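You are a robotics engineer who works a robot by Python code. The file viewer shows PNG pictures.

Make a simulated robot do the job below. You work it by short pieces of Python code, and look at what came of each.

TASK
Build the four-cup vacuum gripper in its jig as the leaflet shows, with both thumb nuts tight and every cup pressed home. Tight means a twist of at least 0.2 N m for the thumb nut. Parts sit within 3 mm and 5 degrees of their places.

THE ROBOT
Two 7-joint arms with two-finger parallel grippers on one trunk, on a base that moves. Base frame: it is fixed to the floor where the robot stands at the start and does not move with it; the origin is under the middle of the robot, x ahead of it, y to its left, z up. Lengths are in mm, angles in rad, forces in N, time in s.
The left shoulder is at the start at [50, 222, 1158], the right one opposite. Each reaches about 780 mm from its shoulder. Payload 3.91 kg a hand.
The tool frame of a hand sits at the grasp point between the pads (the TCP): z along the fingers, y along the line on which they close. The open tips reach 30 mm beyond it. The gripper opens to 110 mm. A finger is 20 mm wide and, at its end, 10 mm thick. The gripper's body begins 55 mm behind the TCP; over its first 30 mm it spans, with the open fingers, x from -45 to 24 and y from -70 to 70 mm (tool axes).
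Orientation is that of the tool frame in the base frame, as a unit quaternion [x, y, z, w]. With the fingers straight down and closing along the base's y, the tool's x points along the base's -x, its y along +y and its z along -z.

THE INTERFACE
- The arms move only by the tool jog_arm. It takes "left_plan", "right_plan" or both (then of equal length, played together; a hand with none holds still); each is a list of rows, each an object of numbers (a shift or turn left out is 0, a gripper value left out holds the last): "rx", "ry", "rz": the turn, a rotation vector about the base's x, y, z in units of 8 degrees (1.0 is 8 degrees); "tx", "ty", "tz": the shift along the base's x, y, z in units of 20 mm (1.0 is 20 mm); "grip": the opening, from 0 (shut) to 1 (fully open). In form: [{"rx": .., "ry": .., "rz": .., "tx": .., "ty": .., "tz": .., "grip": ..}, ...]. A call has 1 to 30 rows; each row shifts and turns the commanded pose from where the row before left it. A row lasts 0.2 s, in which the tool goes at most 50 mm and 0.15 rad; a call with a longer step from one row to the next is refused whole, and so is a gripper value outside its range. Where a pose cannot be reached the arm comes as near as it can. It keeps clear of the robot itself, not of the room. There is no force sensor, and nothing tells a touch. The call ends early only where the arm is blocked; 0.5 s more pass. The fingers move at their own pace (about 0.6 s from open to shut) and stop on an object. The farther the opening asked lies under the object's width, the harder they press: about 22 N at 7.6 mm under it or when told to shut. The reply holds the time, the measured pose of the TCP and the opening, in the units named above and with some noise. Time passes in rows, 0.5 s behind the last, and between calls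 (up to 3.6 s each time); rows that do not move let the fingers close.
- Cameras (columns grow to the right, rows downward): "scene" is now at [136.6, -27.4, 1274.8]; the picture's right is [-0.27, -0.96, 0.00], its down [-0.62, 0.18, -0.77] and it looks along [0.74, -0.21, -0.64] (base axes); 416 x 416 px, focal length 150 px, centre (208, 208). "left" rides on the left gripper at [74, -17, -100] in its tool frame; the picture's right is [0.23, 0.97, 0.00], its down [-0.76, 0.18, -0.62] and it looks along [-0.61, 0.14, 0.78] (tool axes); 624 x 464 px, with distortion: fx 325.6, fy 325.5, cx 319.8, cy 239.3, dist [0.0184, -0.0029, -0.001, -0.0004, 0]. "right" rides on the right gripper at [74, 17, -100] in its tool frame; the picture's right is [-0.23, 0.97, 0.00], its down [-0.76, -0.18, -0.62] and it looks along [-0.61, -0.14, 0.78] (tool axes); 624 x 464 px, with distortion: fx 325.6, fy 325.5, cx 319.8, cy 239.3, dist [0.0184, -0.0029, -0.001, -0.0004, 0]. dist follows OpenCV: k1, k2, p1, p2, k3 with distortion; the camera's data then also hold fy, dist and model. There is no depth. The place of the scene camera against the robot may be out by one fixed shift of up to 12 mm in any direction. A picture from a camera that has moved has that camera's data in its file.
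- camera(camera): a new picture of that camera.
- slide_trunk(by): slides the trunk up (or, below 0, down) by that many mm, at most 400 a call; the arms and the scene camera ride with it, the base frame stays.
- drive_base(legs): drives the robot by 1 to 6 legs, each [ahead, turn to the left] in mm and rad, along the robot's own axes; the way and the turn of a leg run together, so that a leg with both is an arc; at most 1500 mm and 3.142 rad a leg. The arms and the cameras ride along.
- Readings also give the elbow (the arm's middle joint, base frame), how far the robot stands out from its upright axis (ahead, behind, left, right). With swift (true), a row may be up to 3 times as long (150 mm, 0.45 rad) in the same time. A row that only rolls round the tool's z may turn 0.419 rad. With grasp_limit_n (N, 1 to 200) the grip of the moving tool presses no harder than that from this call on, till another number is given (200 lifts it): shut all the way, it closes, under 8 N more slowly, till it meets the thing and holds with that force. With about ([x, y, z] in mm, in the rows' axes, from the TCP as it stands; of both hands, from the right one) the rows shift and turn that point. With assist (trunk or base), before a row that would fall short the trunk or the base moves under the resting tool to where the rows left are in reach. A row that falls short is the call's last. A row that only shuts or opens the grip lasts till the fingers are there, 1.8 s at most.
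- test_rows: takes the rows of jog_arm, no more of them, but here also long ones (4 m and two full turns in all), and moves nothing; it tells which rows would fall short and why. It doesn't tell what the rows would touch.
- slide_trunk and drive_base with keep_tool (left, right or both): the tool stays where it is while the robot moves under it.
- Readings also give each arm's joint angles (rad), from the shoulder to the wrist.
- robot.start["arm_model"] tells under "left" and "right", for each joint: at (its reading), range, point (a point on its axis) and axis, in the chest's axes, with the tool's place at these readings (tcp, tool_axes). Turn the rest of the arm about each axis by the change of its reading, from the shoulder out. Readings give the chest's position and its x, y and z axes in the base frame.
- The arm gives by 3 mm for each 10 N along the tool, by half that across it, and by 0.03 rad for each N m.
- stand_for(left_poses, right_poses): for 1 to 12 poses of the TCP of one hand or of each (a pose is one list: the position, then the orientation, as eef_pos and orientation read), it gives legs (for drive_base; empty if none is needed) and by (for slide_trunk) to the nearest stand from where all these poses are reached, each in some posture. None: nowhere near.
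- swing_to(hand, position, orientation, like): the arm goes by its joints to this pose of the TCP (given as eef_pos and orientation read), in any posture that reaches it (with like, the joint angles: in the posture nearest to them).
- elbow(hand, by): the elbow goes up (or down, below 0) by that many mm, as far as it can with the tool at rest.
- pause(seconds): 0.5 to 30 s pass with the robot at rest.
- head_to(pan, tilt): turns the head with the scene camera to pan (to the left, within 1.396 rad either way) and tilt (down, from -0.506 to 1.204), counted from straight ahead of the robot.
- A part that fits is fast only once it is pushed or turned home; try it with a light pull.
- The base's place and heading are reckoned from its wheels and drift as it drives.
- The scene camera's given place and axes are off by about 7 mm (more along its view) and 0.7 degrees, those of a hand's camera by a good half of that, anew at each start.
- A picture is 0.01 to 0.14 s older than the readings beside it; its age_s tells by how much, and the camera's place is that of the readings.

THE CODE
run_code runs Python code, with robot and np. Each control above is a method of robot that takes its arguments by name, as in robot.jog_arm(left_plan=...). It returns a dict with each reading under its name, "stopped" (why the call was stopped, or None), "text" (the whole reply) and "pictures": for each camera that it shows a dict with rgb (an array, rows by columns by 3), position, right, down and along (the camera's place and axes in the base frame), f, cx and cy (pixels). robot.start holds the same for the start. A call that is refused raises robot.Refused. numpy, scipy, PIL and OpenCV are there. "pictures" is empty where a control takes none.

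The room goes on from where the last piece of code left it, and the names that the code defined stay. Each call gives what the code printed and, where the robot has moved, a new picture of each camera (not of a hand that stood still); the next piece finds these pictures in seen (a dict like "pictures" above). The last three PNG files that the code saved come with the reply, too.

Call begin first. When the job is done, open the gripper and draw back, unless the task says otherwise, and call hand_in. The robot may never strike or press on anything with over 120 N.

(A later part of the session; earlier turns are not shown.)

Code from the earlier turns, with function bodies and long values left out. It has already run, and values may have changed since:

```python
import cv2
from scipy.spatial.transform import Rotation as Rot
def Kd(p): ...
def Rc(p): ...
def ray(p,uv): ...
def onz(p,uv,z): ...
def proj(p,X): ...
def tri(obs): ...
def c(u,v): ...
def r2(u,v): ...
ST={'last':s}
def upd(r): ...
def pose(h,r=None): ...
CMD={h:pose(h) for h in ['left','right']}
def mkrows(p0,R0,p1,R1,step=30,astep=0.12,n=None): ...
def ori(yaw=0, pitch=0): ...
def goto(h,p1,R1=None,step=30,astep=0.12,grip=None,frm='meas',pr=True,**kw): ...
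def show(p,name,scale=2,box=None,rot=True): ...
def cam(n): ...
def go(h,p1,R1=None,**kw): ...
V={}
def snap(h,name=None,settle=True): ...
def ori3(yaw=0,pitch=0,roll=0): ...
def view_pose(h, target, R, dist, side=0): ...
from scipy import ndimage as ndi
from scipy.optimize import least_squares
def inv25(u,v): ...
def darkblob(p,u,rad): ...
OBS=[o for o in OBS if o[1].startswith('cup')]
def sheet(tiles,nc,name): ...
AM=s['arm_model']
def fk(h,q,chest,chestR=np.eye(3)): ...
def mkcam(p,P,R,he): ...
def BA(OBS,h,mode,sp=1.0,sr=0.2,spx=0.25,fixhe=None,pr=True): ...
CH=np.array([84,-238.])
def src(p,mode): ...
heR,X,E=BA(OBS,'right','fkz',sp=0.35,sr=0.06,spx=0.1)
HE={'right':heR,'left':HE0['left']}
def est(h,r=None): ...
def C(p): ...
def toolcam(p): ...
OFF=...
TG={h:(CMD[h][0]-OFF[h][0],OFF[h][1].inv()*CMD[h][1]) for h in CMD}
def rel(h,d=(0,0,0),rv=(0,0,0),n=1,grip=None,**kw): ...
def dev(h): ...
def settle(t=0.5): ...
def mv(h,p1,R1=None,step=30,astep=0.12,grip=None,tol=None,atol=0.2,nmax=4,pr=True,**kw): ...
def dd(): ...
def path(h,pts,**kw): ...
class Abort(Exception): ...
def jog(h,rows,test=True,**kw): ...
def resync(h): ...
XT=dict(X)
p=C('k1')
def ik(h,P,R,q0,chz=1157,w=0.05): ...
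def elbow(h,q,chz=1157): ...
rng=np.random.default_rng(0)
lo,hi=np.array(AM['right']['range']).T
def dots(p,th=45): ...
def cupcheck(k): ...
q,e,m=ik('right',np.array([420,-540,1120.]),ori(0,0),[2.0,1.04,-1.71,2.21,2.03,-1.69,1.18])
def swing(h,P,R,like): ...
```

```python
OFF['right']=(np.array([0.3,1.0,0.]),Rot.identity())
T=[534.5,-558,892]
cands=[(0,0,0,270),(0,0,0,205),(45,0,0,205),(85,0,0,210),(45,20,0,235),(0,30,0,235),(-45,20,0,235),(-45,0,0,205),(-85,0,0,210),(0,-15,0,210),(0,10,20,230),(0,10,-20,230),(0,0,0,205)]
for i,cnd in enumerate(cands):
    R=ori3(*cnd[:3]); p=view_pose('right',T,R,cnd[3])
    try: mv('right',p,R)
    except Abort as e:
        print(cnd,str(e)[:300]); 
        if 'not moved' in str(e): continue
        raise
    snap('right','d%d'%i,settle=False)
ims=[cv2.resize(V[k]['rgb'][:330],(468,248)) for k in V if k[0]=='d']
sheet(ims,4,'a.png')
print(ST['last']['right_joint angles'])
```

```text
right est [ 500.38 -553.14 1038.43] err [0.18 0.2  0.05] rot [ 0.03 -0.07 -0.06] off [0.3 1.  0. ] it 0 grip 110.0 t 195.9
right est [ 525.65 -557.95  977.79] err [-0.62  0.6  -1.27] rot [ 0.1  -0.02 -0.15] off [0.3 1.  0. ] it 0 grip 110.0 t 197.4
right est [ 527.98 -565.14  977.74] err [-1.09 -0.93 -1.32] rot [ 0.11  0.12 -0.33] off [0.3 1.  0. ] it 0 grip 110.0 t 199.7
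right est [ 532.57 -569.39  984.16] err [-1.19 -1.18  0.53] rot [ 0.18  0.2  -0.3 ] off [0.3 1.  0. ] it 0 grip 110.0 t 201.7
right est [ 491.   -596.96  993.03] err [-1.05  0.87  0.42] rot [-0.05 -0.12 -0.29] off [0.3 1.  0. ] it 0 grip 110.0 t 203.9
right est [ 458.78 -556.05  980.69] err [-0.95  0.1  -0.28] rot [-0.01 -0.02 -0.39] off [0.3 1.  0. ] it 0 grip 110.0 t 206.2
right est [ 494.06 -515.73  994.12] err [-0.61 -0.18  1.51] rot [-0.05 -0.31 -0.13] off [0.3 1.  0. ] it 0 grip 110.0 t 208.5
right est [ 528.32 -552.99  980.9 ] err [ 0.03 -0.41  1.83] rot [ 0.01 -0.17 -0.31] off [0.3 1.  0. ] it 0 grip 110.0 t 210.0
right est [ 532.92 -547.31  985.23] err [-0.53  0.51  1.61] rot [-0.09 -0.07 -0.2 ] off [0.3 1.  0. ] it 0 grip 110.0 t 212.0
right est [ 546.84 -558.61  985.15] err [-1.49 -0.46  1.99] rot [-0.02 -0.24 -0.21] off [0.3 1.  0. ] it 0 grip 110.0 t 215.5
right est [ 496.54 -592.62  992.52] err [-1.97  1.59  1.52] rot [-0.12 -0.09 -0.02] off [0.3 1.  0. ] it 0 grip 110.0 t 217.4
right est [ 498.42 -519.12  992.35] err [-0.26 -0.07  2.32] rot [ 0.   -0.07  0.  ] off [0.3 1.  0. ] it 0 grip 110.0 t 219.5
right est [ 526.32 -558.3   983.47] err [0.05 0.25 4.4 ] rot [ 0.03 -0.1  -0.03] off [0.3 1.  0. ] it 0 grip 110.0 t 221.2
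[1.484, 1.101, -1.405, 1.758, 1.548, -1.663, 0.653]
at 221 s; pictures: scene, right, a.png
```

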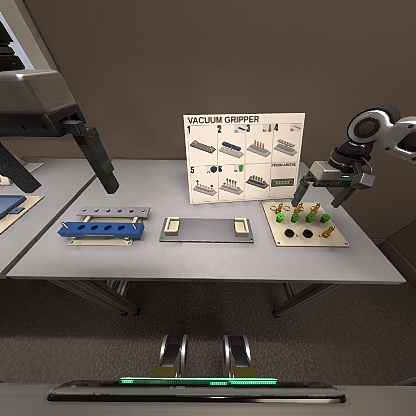

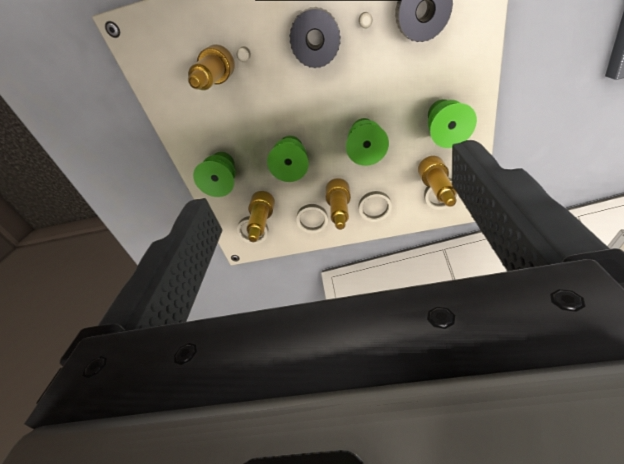

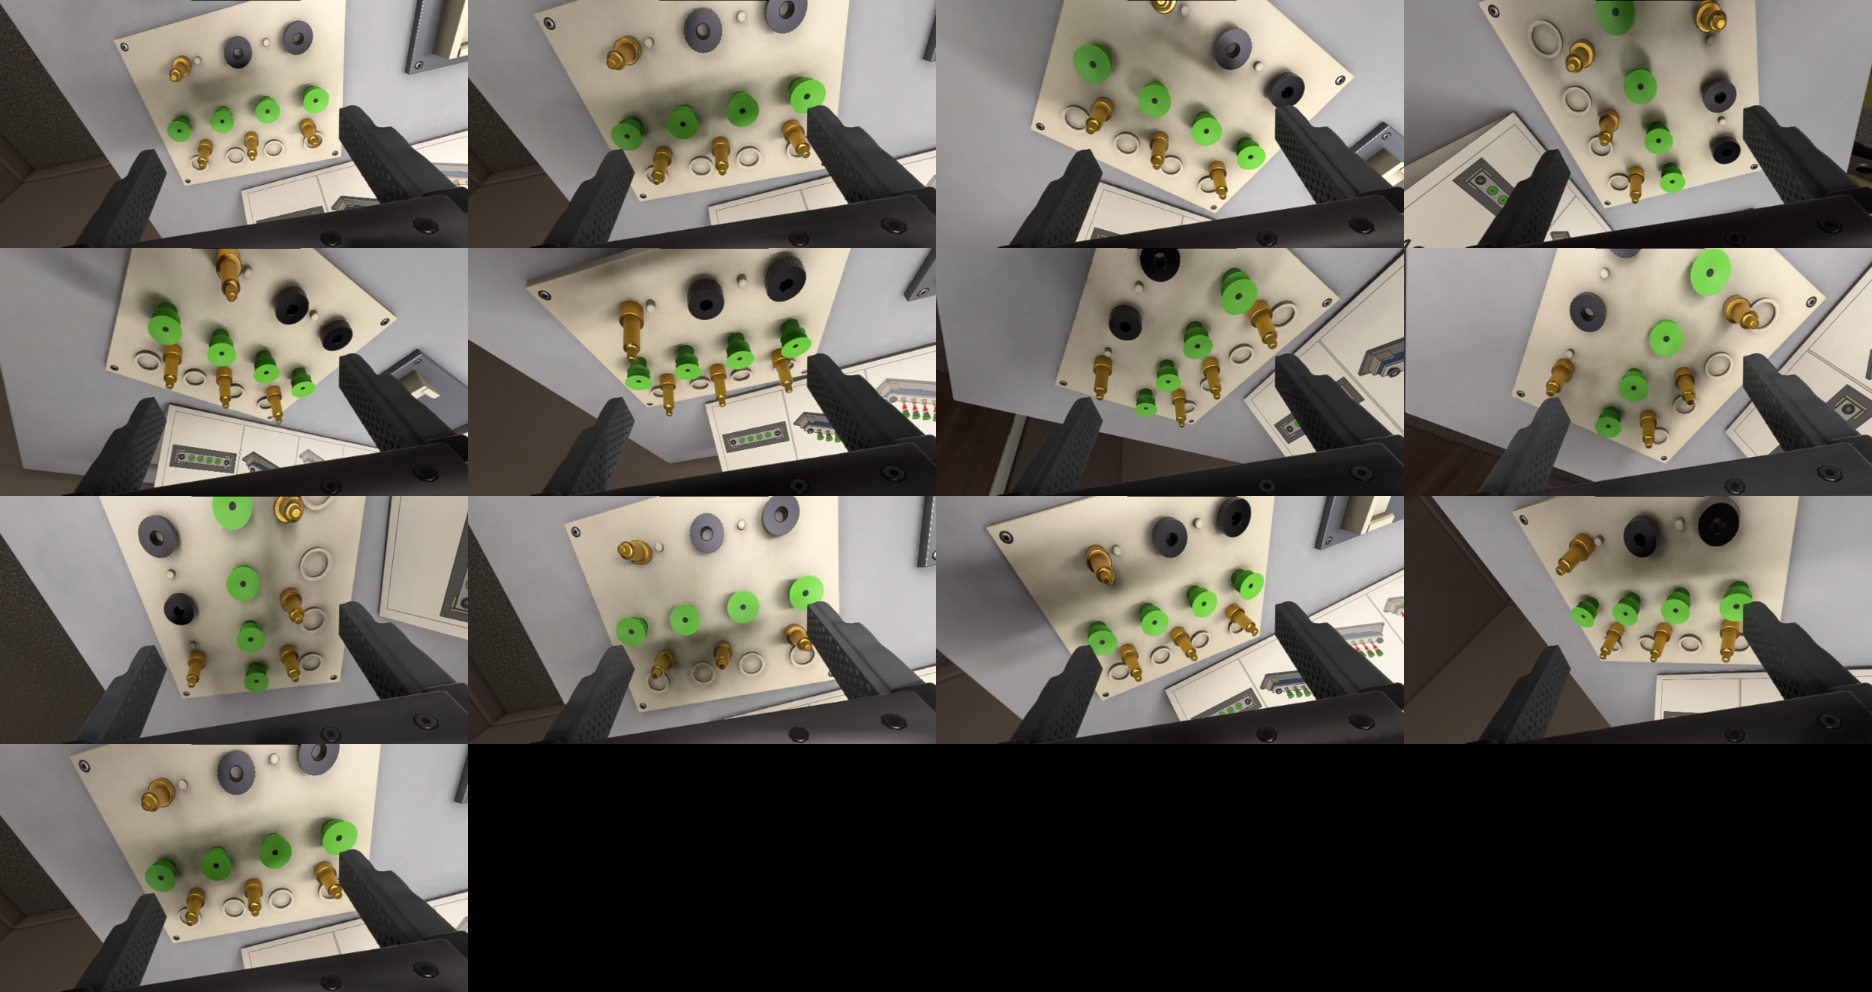

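```python
XT['s3']=XT['s0']+XT['s1']-XT['s2']
def collect(keys,pts,rad=4.2):
    O=[]
    for k in keys:
        p=C(k); D=dots(p) if any(n.startswith('cup') for n in pts) else []
        for n,X_ in pts.items():
            dist=(np.array(X_)-p['position'])@p['along']
            if dist<30: continue
            u=proj(p,X_)
            if n.startswith('cup'):
                d=[np.linalg.norm(u-x) for x in D]
                if d and min(d)<14: O.append((k,n,D[int(np.argmin(d))]))
            else:
                w=darkblob(p,u,rad*326/dist+2)
                if w is not None: O.append((k,n,w))
    return O
kd=[k for k in V if k[0]=='d']
OB2=collect(kd,XT); print(len(OB2))
he2,X2,E2=BA(OB2,'right','fkz',sp=0.6,sr=0.06,spx=0.1)
for k in kd:
    p=V[k]; f0=src(p,'fkz'); 
    print(k,'E',E2[k],'chest',np.array(p['chest'])-[84,-238,1157],'meas-fk',p['meas'][0]-f0[0],'pic-fk',src(p,'pic')[0]-f0[0],'cmd-fk',p['cmd'][0]-f0[0])
for n in X2: print(n,X2[n],X2[n]-XT[n])
```

```text
79
fkz cost 299.2 he [ 0.25 -1.77 -1.18  0.17 -0.31 -0.03] +- [0.88 0.38 2.2  0.04 0.08 0.08] px rms 0.8855764406227579 E rms [0.26 0.29 1.01 0.03 0.03 0.06]
d0 E [0.17 0.03 0.14 0.05 0.09 0.01] chest [-1.2 -0.6  0.1] meas-fk [0.22 0.94 0.97] pic-fk [1.95 1.44 0.81] cmd-fk [ 0.12  0.8  -0.05]
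d1 E [-0.15  0.21  0.97 -0.02 -0.01  0.07] chest [-1.2 -0.6  0.1] meas-fk [0.35 1.85 0.41] pic-fk [2.54 2.69 1.94] cmd-fk [0.92 0.4  1.27]
d2 E [ 0.11  0.3   1.44  0.02 -0.    0.01] chest [-0.2 -1.   2.4] meas-fk [1.22 2.64 1.16] pic-fk [2.25 1.45 2.99] cmd-fk [1.39 1.93 1.32]
d3 E [ 0.36  0.11  0.44  0.02 -0.05  0.02] chest [-0.8 -0.7  8.1] meas-fk [ 1.93  1.99 -0.76] pic-fk [2.77 1.26 1.31] cmd-fk [ 1.49  2.18 -0.53]
d4 E [-0.05 -0.37  0.43 -0.03  0.   -0.1 ] chest [-0.5 -0.8  2.7] meas-fk [ 1.3   1.26 -0.33] pic-fk [2.3  0.09 1.68] cmd-fk [ 1.35  0.13 -0.42]
d5 E [0.61 0.13 0.55 0.02 0.02 0.07] chest [-0.6 -0.8  2.7] meas-fk [1.12 2.15 0.11] pic-fk [ 1.99 -0.29  1.58] cmd-fk [1.25 0.9  0.28]
d6 E [-0.13  0.01 -1.44  0.02  0.   -0.01] chest [-1.8 -0.8 -1.5] meas-fk [ 0.54  1.13 -2.12] pic-fk [1.12 0.36 0.08] cmd-fk [ 0.91  1.18 -1.51]
d7 E [ 0.06  0.47 -0.77  0.   -0.03  0.08] chest [-1.8 -0.8 -1.5] meas-fk [ 2.28  2.69 -1.1 ] pic-fk [ 1.53  1.01 -0.39] cmd-fk [ 0.27  1.41 -1.83]
d8 E [-0.22 -0.24 -0.07 -0.03 -0.03 -0.02] chest [-1.7  0.   5.5] meas-fk [ 0.08  2.51 -0.43] pic-fk [ 1.24 -0.53 -0.12] cmd-fk [ 0.83  0.49 -1.61]
d9 E [-0.16  0.25 -0.48 -0.03  0.02  0.02] chest [-1.1  0.1  9.9] meas-fk [ 1.26  2.21 -1.05] pic-fk [1.31 1.49 0.51] cmd-fk [ 1.79  1.46 -1.99]
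d10 E [ 0.12 -0.61  1.27 -0.03 -0.04 -0.12] chest [-1.1 -0.2 -0.4] meas-fk [1.06 1.02 0.18] pic-fk [1.99 0.88 1.3 ] cmd-fk [ 2.27 -0.59 -1.52]
d11 E [-0.27  0.   -1.6   0.02  0.    0.01] chest [-1.3 -0.4 -0.2] meas-fk [ 0.38  3.12 -0.95] pic-fk [ 1.12  1.61 -0.86] cmd-fk [ 0.56  1.07 -2.32]
d12 E [-0.39 -0.33 -1.55  0.    0.02 -0.09] chest [-1.3 -0.4 -0.2] meas-fk [ 1.08  1.5  -2.07] pic-fk [ 1.07  0.5  -1.17] cmd-fk [ 0.25  0.75 -4.4 ]
cup0 [ 534.09 -484.69  891.78] [-0.66 -1.44  0.11]
cup1 [ 533.94 -534.54  891.85] [-0.6  -1.32  0.24]
cup2 [ 533.8  -584.38  891.9 ] [-0.49 -1.14  0.28]
cup3 [ 533.65 -634.18  891.96] [-0.35 -1.05  0.28]
s0 [ 621.   -457.98  868.03] [-0.83 -1.36 -0.17]
s1 [ 446.92 -660.87  868.42] [-0.1  -1.09  0.66]
s2 [ 620.41 -661.48  868.24] [-0.47 -0.9   0.06]
s3 [ 447.36 -457.91  868.49] [-0.6  -2.08  0.71]
at 221 s; pictures: none, as the robot has not moved
```

```python
def resid(O,he,X,E,mode='fkz'):
    out=[]
    for k,n,uv in O:
        P,R=src(V[k],mode); e=E[k]; q=mkcam(V[k],P+e[:3],Rot.from_rotvec(e[3:],degrees=True)*R,he); out.append(np.linalg.norm(proj(q,X[n])-uv))
    return np.array(out)
rs=resid(OB2,he2,X2,E2); print([(o[0],o[1],round(x,2)) for o,x in zip(OB2,rs) if x>0.4])
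OB2=[o for o,x in zip(OB2,rs) if x<0.6]
SP=np.array([0.35,0.35,1.0])
heR,XA,EA=BA(OB2+[(k,'o'+n,uv) for k,n,uv in OBS],'right','fkz',sp=SP,sr=0.06,spx=0.1)
HE['right']=heR; XT={n:XA[n] for n in XT}; print(XT)
OFF['right']=(np.array([1.0,1.0,0.]),Rot.from_rotvec([0,0.05,0.2],degrees=True))
mv('right',[490,-450,1030],ori(0,0)); snap('right','j0',settle=False)
mv('right',[490,-240,1050],ori(0,0)); show(snap('right','j2',settle=False),'a.png',2.5,(0,0,624,330))
mv('right',[510,-320,970],ori(0,0)); show(snap('right','j1',settle=False),'b.png',2.5,(0,0,624,330))
print(ST['last']['right_joint angles'])
```

```text
[('d0', 's0', np.float64(2.29)), ('d4', 's0', np.float64(10.88))]
fkz cost 90.1 he [ 0.84 -1.85 -2.4   0.15 -0.33  0.07] +- [0.52 0.23 1.3  0.04 0.06 0.06] px rms 0.05877276729412352 E rms [0.28 0.22 0.81 0.03 0.04 0.05]
{'cup0': array([ 534.17, -484.4 ,  892.05]), 'cup1': array([ 533.95, -534.51,  892.06]), 'cup2': array([ 533.75, -584.62,  892.06]), 'cup3': array([ 533.53, -634.69,  892.08]), 's0': array([ 621.6 , -457.66,  868.14]), 's1': array([ 446.3 , -661.38,  868.34]), 's2': array([ 620.66, -662.2 ,  868.33]), 's3': array([ 446.96, -457.1 ,  868.39])}
right est [ 490.37 -450.82 1031.21] err [ 0.37 -0.82  1.21] rot [-0.01 -0.04 -0.26] off [1. 1. 0.] it 0 grip 110.0 t 223.1
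right est [ 491.99 -240.58 1051.73] err [ 1.99 -0.58  1.73] rot [ 0.06  0.03 -0.17] off [1. 1. 0.] it 0 grip 110.0 t 225.6
right est [ 511.55 -320.71  972.31] err [ 1.55 -0.71  2.31] rot [-0.02 -0.07 -0.21] off [1. 1. 0.] it 0 grip 110.0 t 227.3
[1.47, 0.506, -1.45, 1.768, 1.497, -1.658, 1.257]
at 227 s; pictures: scene, right, a.png, b.png
```

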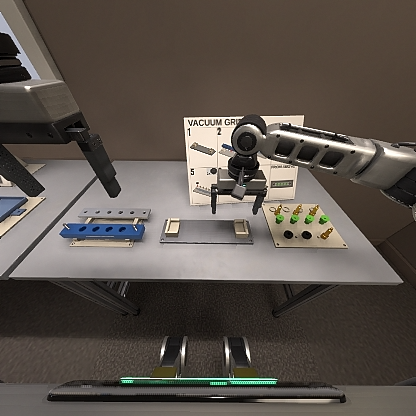

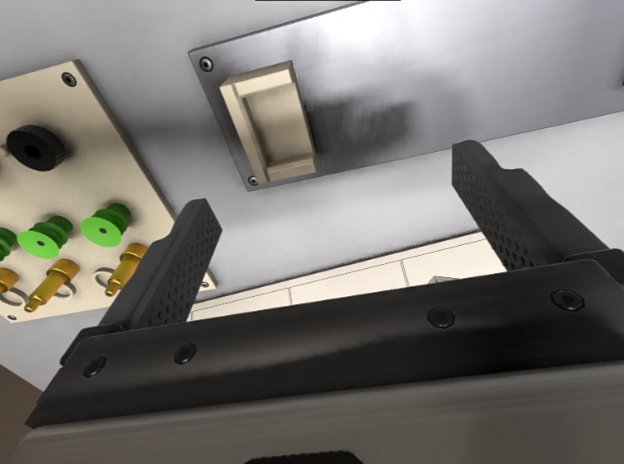

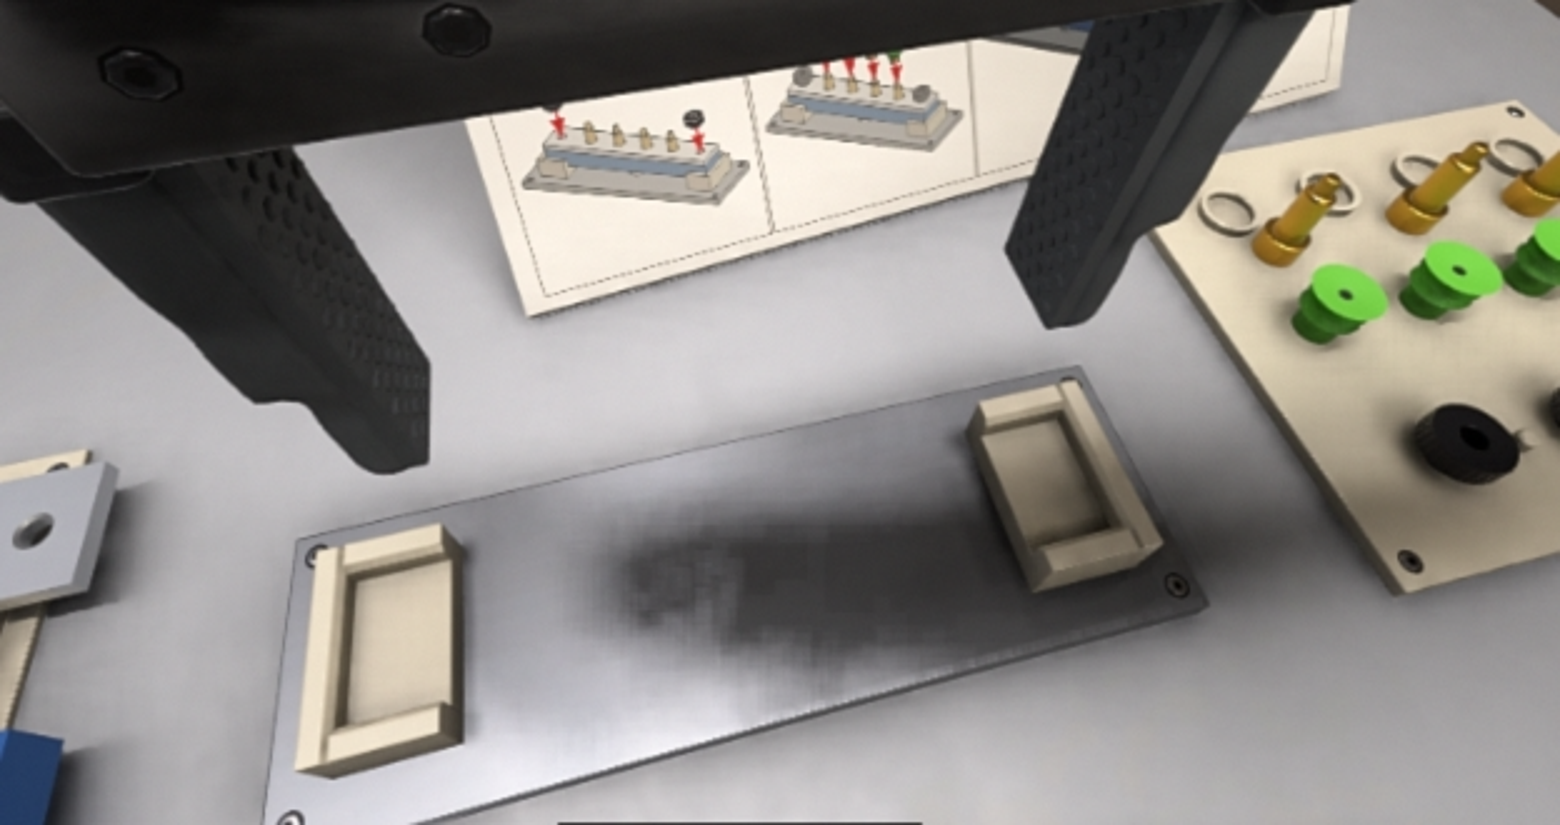

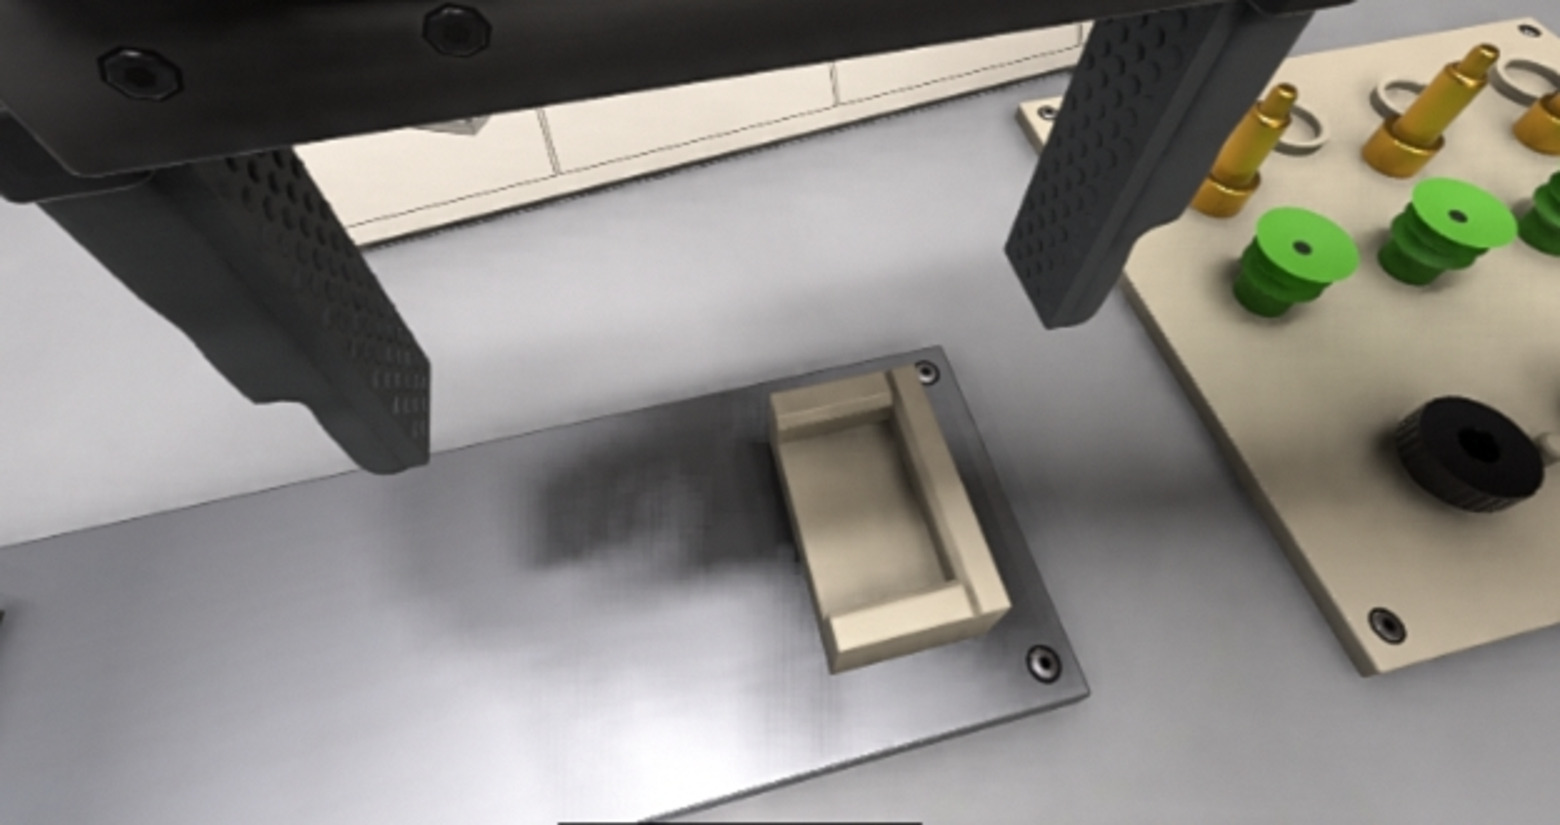

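```python
mv('right',[490,-385,990],ori(0,0)); snap('right','j3',settle=False)
mv('right',[480,-345,960],ori(0,20)); show(snap('right','j4',settle=False),'a.png',2.5,(0,0,624,330))
mv('right',[500,-330,960],ori(-70,10)); show(snap('right','j5',settle=False),'b.png',2.5,(0,0,624,330))
mv('right',[500,-150,970],ori(0,0)); snap('right','j6',settle=False)
mv('right',[500,-140,960],ori(70,10)); show(snap('right','j7',settle=False),'c.png',2.5,(0,0,624,330))
print(ST['last']['right_joint angles'])
```

```text
right est [ 490.95 -387.1   992.41] err [ 0.95 -2.1   2.41] rot [ 0.01 -0.08 -0.2 ] off [1. 1. 0.] it 0 grip 110.0 t 228.8
right est [ 481.22 -346.23  961.57] err [ 1.22 -1.23  1.57] rot [-0.18 -0.06 -0.26] off [1. 1. 0.] it 0 grip 110.0 t 230.4
right est [ 500.21 -331.15  960.08] err [ 0.21 -1.15  0.08] rot [-0.06 -0.13  0.02] off [1. 1. 0.] it 0 grip 110.0 t 233.6
right est [ 502.06 -150.7   970.91] err [ 2.06 -0.7   0.91] rot [ 0.3  -0.01 -0.08] off [1. 1. 0.] it 0 grip 110.0 t 236.7
right est [ 501.65 -140.75  960.38] err [ 1.65 -0.75  0.38] rot [ 0.07  0.1  -0.14] off [1. 1. 0.] it 0 grip 110.0 t 239.8
[1.478, 0.045, -1.48, 1.485, 1.436, -1.477, 0.213]
at 240 s; pictures: scene, right, a.png, b.png, c.png
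```

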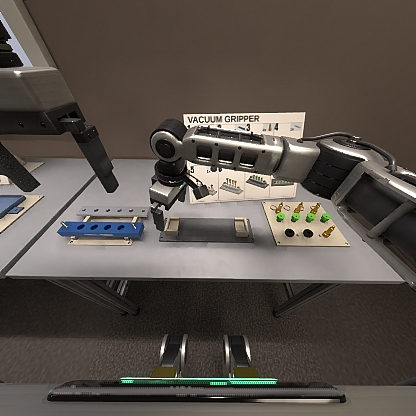

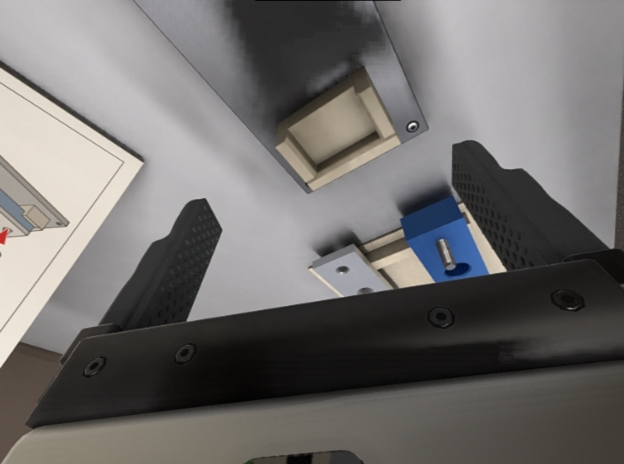

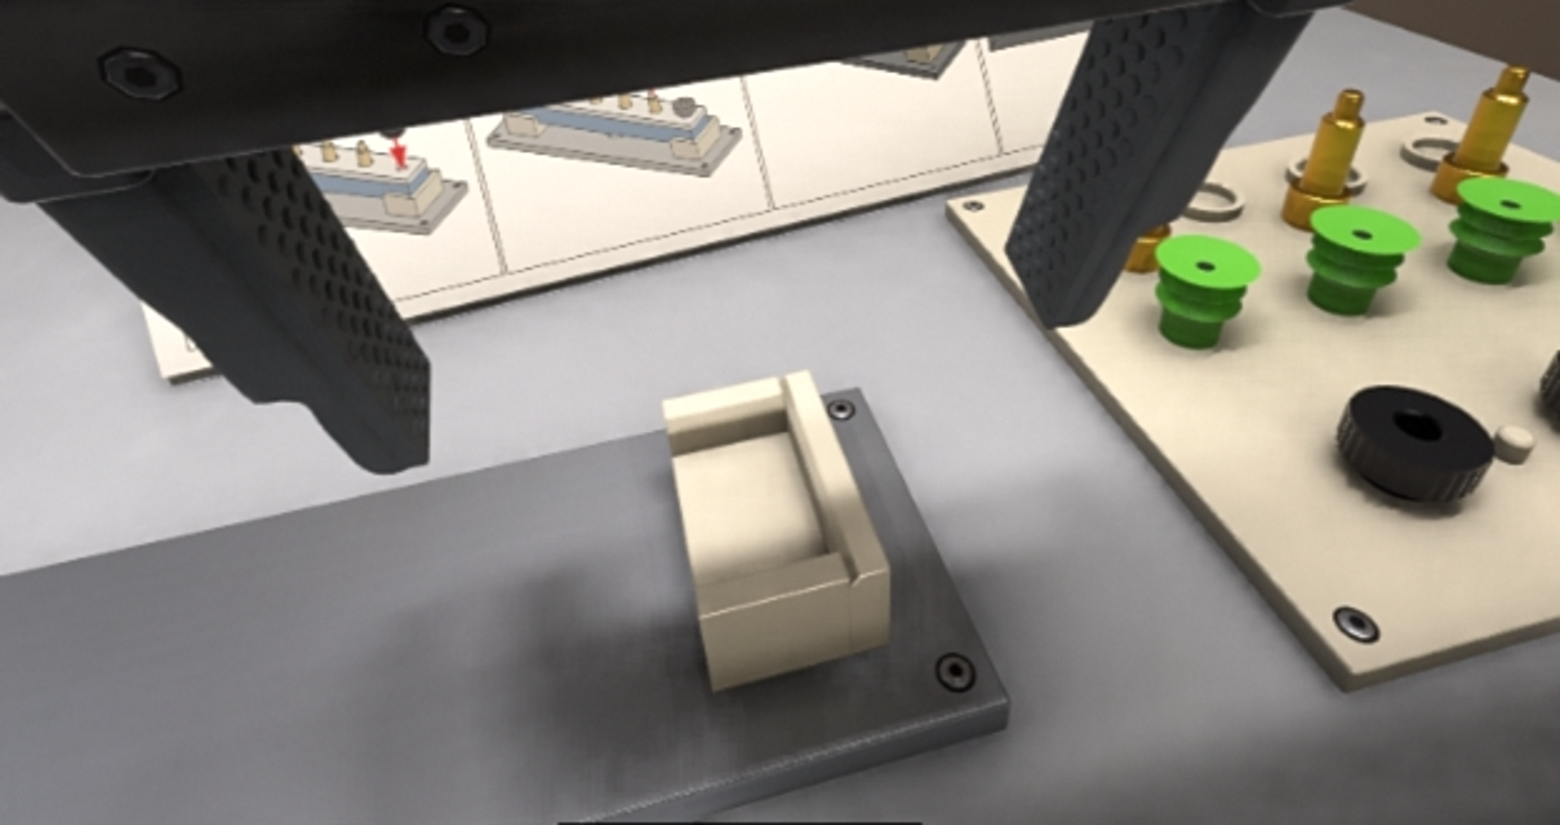

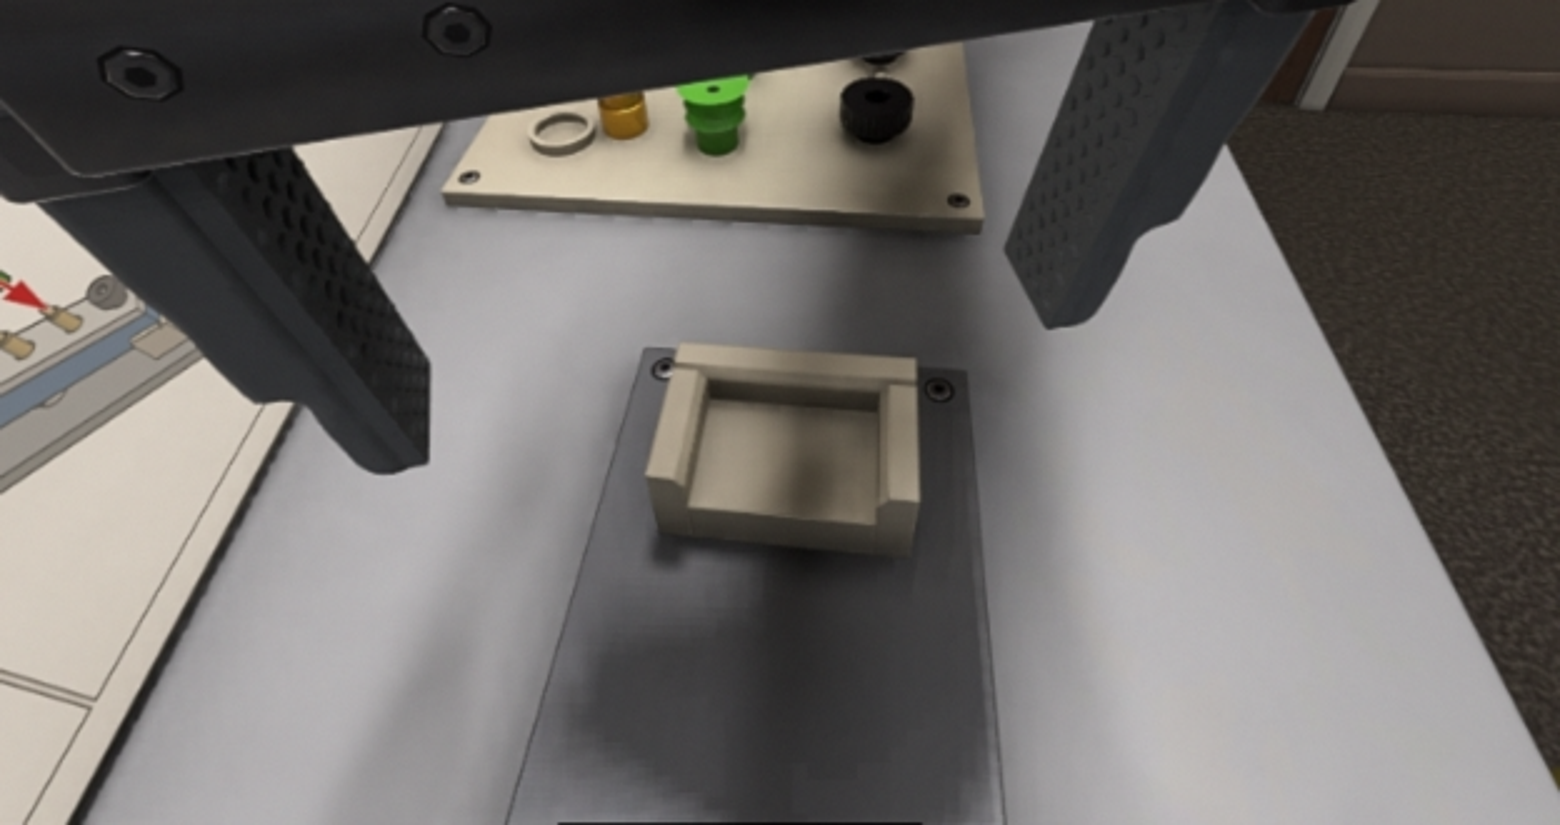

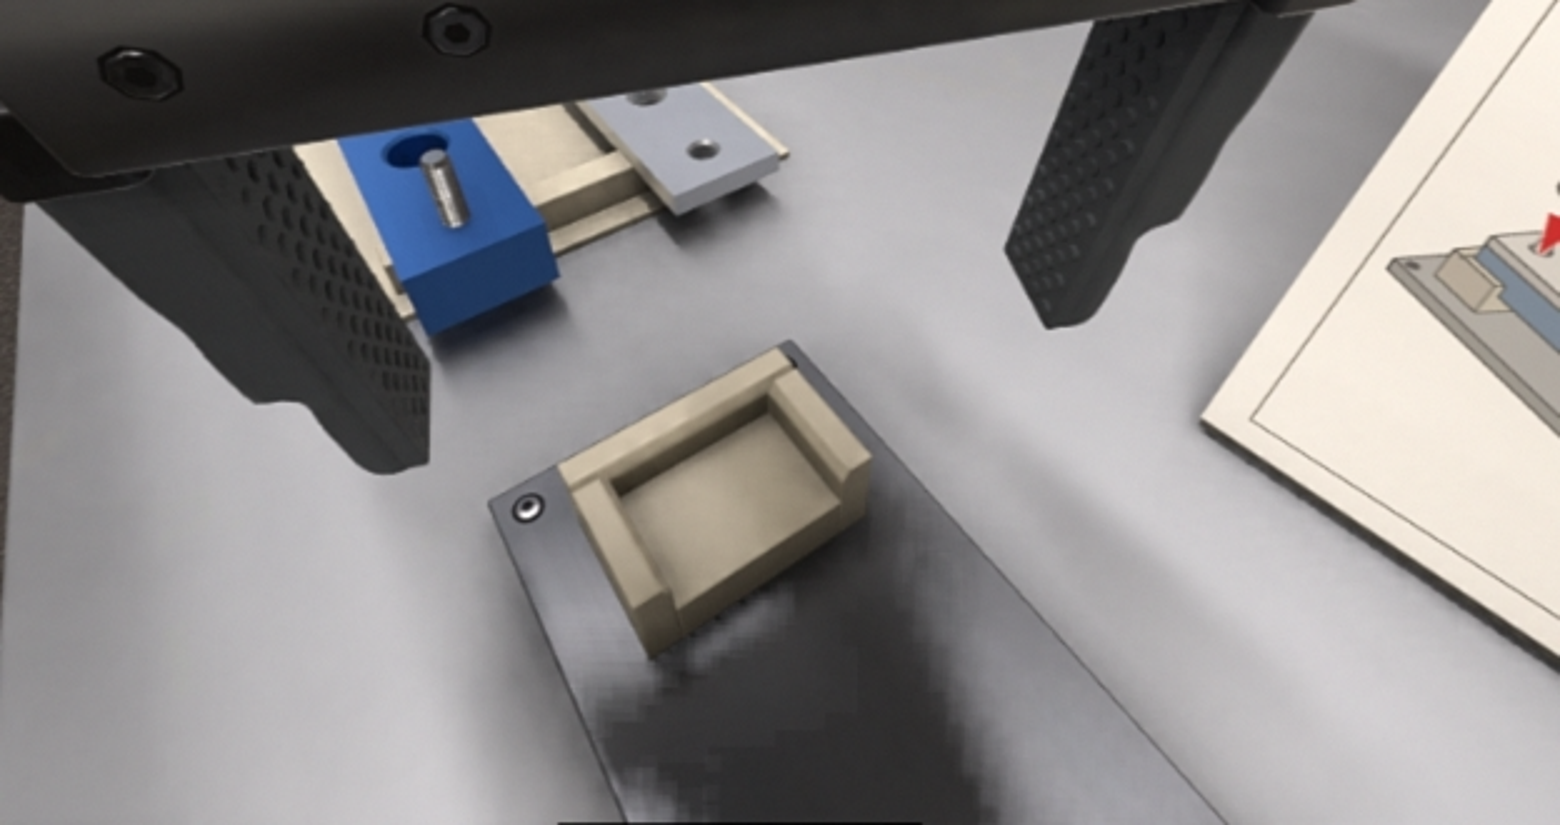

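```python
def T25(**kw): return tri([(C(k),inv25(*uv)) for k,uv in kw.items()])
print('R FL',T25(j4=(699,615),j5=(919,502),j1=(836,651)))
print('R FR',T25(j4=(888,570),j5=(916,359),j1=(1010,604)))
print('R BL',T25(j4=(664,401),j5=(646,476),j1=(769,394)))
print('R BR',T25(j4=(808,371),j5=(680,344),j1=(914,365)))
print('R floorB',T25(j4=(672,458),j5=(689,508)))
print('sFR',T25(j4=(955,672),j5=(938,389),j1=(1043,663),j2=(1177,585)))
print('sBR',T25(j4=(841,408),j5=(665,368),j1=(926,373)))
print('L FL',T25(j7=(558,464),j2=(295,768)))
print('L BL',T25(j7=(779,348),j2=(316,546)))
print('L BR',T25(j7=(872,456),j2=(441,523)))
print('L FR',T25(j7=(635,610),j2=(446,736)))
print('sFL',T25(j7=(528,507),j2=(290,822)))
mv('right',[490,-200,1030],ori(0,0)); mv('right',[470,-520,1060],ori(0,0))
show(V['j6'],'a.png',2.5,(0,0,624,330))
```

```text
R FL (array([ 467.04, -329.3 ,  893.94]), [0.49, 0.43, 0.24])
R FR (array([ 466.71, -366.1 ,  894.01]), [0.29, 0.37, 0.61])
R BL (array([ 524.4 , -330.05,  893.48]), [0.46, 0.58, 0.5])
R BR (array([ 523.9 , -366.6 ,  893.51]), [0.21, 0.56, 0.42])
R floorB (array([ 515.77, -329.6 ,  882.76]), [0.47, 0.47])
sFR (array([ 458.14, -376.96,  869.14]), [0.15, 0.27, 0.18, 0.48])
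sBR (array([ 532.61, -377.37,  869.41]), [0.27, 0.42, 0.23])
L FL (array([ 468.7 , -110.92,  890.89]), [0.28, 0.28])
L BL (array([ 530.25, -107.63,  884.33]), [0.53, 0.53])
L BR (array([ 527.95, -146.92,  886.64]), [0.16, 0.16])
L FR (array([ 467.66, -148.87,  889.37]), [0.84, 0.84])
sFL (array([ 460.11, -101.03,  867.38]), [0.6, 0.6])
right est [ 491.31 -200.83 1030.6 ] err [ 1.31 -0.83  0.6 ] rot [-0.01 -0.23  0.01] off [1. 1. 0.] it 0 grip 110.0 t 242.9
right est [ 467.4  -520.85 1061.35] err [-2.6  -0.85  1.35] rot [-0.01 -0.2   0.01] off [1. 1. 0.] it 0 grip 110.0 t 246.0
at 246 s; pictures: scene, right, a.png
```

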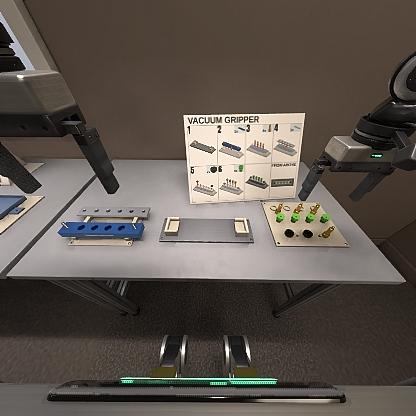

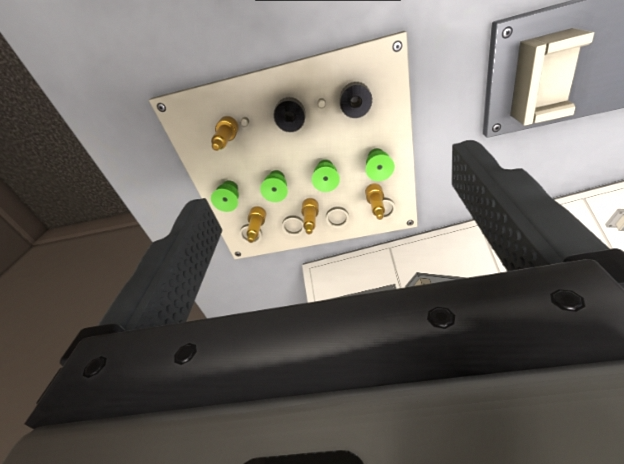

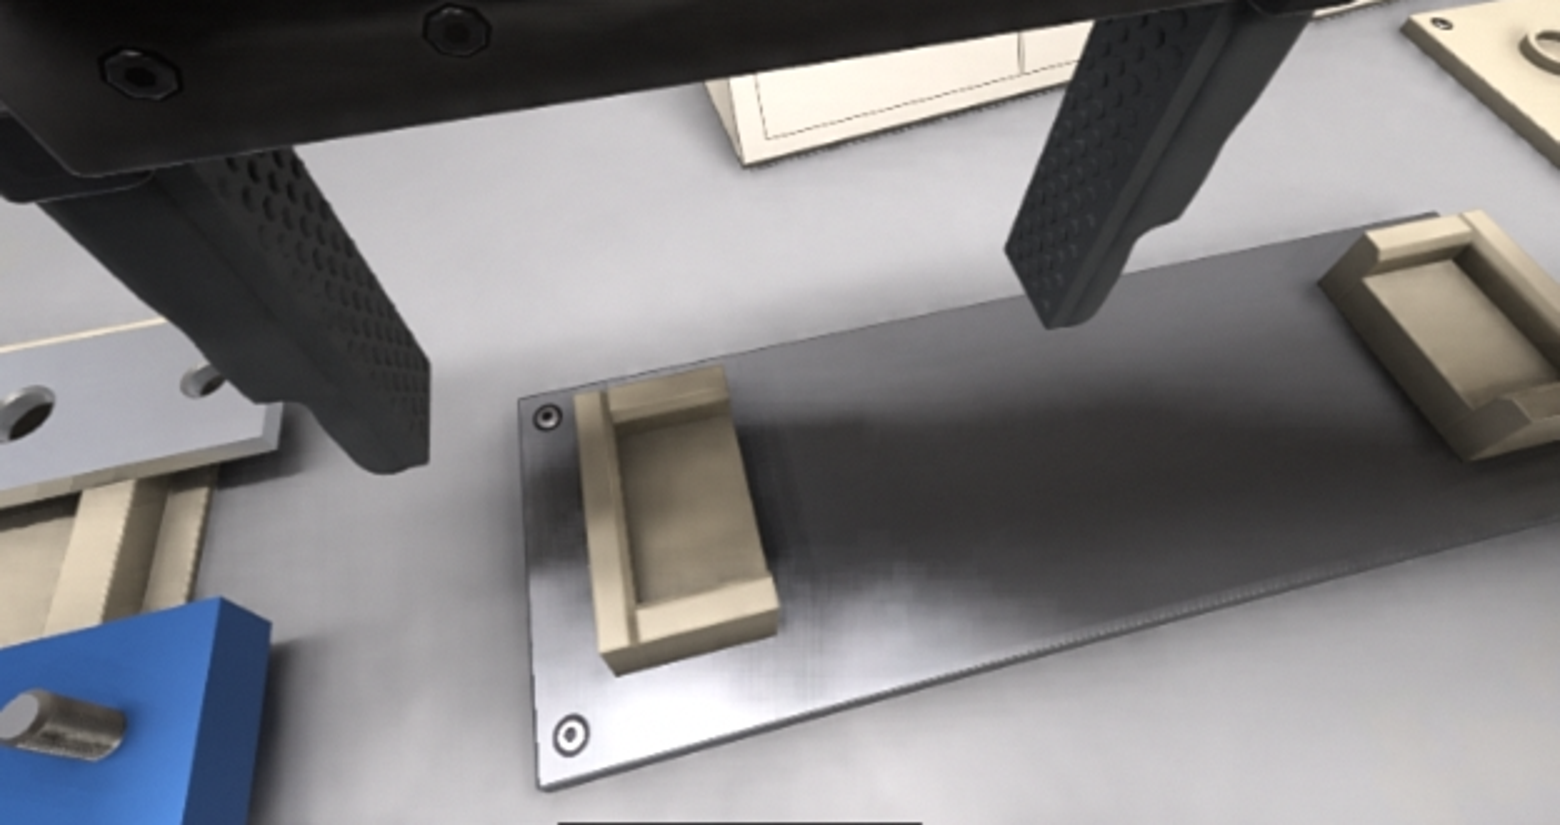

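```python
print('L FL',T25(j7=(558,464),j2=(295,768),j6=(600,652)))
print('L BL',T25(j7=(779,348),j2=(316,546),j6=(574,394)))
print('L BR',T25(j7=(872,456),j2=(441,523),j6=(723,366)))
print('L FR',T25(j7=(635,610),j2=(446,736),j6=(779,608)))
print('sFL',T25(j7=(528,507),j2=(290,822),j6=(571,734)))
print('sBL',onz(C('j6'),inv25(547,416),869.3))
P,R=est('left'); print(P,CMD['left'][0],ST['last']['left_eef_pos'])
OFF['left']=(CMD['left'][0]-P,CMD['left'][1]*R.inv()); TG['left']=(P,R); print(OFF['left'][0],OFF['left'][1].as_rotvec(degrees=True))
for P,y in [([470,80,900],90),([560,80,900],90),([496,-238,900],90),([496,-238,1000],90),([496,-238,900],0),([496,-130,930],0)]:
    q,e,m=ik('left',np.array(P,float),ori(y,0),ST['last']['left_joint angles']); print(P,y,q,round(e,2),m.min())
```

```text
L FL (array([ 468.21, -112.87,  894.09]), [0.38, 0.65, 0.29])
L BL (array([ 526.46, -112.64,  892.71]), [0.8, 1.39, 0.62])
L BR (array([ 524.84, -149.67,  893.61]), [0.49, 0.69, 0.32])
L FR (array([ 467.6 , -149.73,  891.73]), [0.63, 1.12, 0.51])
sFL (array([ 459.87, -102.04,  869.06]), [0.51, 0.76, 0.25])
sBL [ 534.17 -102.59  869.3 ]
[ 382.93  -39.36 1149.34] [ 380.4  -39.6 1148.3] [380.5, -38.2, 1149.3]
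[-2.53 -0.24 -1.04] [-0.15  0.06  0.05]
[470, 80, 900] 90 [ 1.52  1.23 -1.74  1.98 -1.67  1.38 -0.82] 0.0 0.537199655505741
[560, 80, 900] 90 [ 1.53  0.99 -1.73  1.57 -1.6   1.38 -0.98] 0.0 0.6310688103387496
[496, -238, 900] 90 [ 1.5   0.25 -1.71  1.63 -1.65  1.42 -0.18] 0.0 0.5851017927855524
[496, -238, 1000] 90 [ 1.78  0.25 -1.71  1.65 -1.38  1.47 -0.19] 0.0 0.5332381304137488
[496, -238, 900] 0 [ 1.53  0.25 -1.74  1.63 -1.63  1.4  -1.75] 0.0 0.6096526249619336
[496, -130, 930] 0 [ 1.57  0.6  -1.7   1.86 -1.6   1.45 -1.88] 0.0 0.556697606859945
at 246 s; pictures: none, as the robot has not moved
```

```python
T=[490,-60,880]
cands=[(0,0,0,290),(0,0,0,230),(45,0,0,235),(90,0,0,240),(60,20,0,270),(0,30,0,270),(-35,20,0,270),(-35,0,0,235),(0,-12,0,240),(0,10,20,260),(0,10,-20,260)]
for i,cnd in enumerate(cands):
    R=ori3(*cnd[:3]); p=view_pose('left',T,R,cnd[3])
    try: mv('left',p,R)
    except Abort as e:
        print(cnd,str(e)[:300]); 
        if 'not moved' in str(e): continue
        raise
    snap('left','e%d'%i,settle=False)
ims=[cv2.resize(V[k]['rgb'][:330],(468,248)) for k in V if k[0]=='e']
sheet(ims,4,'a.png')
print(ST['last']['left_joint angles'])
```

```text
left est [ 448.41  -65.26 1044.06] err [ 0.73  1.   -0.57] rot [-0.03  0.2   0.11] off [-2.53 -0.24 -1.04] it 0 grip 110.0 t 247.9
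left est [472.53 -62.95 991.13] err [ 0.78 -1.5   1.25] rot [-0.06  0.23  0.12] off [-2.53 -0.24 -1.04] it 0 grip 110.0 t 249.2
left est [476.31 -76.89 994.31] err [-0.67 -1.25 -0.13] rot [-0.09  0.26  0.05] off [-2.53 -0.24 -1.04] it 0 grip 110.0 t 251.6
left est [ 492.79  -82.88 1000.2 ] err [ 0.53 -0.62  1.2 ] rot [-0.25  0.17 -0.07] off [-2.53 -0.24 -1.04] it 0 grip 110.0 t 253.8
left est [ 451.39 -133.62 1006.91] err [-1.5  -0.02  1.09] rot [-0.03  0.29  0.21] off [-2.53 -0.24 -1.04] it 0 grip 110.0 t 255.9
(0, 30, 0, 270) not moved: left hand would fall short: row 7, 8, 9 (row 7: joint 4 at its end (1 is at the shoulder); short by 11.0 mm and 0.105 rad; the last pose is in reach with the trunk moved by -200.0 mm; with assist the robot looks for a place from which the rows are in reach)
left est [ 418.13  -15.63 1006.77] err [-1.78  0.99  0.95] rot [-0.27  0.06  0.15] off [-2.53 -0.24 -1.04] it 0 grip 110.0 t 259.5
left est [470.54 -49.09 995.2 ] err [-1.8   0.81  0.76] rot [0.18 0.05 0.11] off [-2.53 -0.24 -1.04] it 0 grip 110.0 t 261.2
left est [ 491.29  -62.42 1001.54] err [-1.68 -0.17  0.51] rot [-0.05 -0.05 -0.12] off [-2.53 -0.24 -1.04] it 0 grip 110.0 t 263.3
left est [ 436.03 -111.26 1000.32] err [-1.98 -0.69 -0.14] rot [ 0.1  -0.12  0.01] off [-2.53 -0.24 -1.04] it 0 grip 110.0 t 265.2
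left est [ 436.06  -16.98 1001.96] err [-1.48 -0.3  -1.1 ] rot [0.   0.08 0.18] off [-2.53 -0.24 -1.04] it 0 grip 110.0 t 267.3
[1.808, 1.339, -1.77, 2.288, -1.435, 1.178, -2.241]
at 267 s; pictures: scene, left, a.png
```

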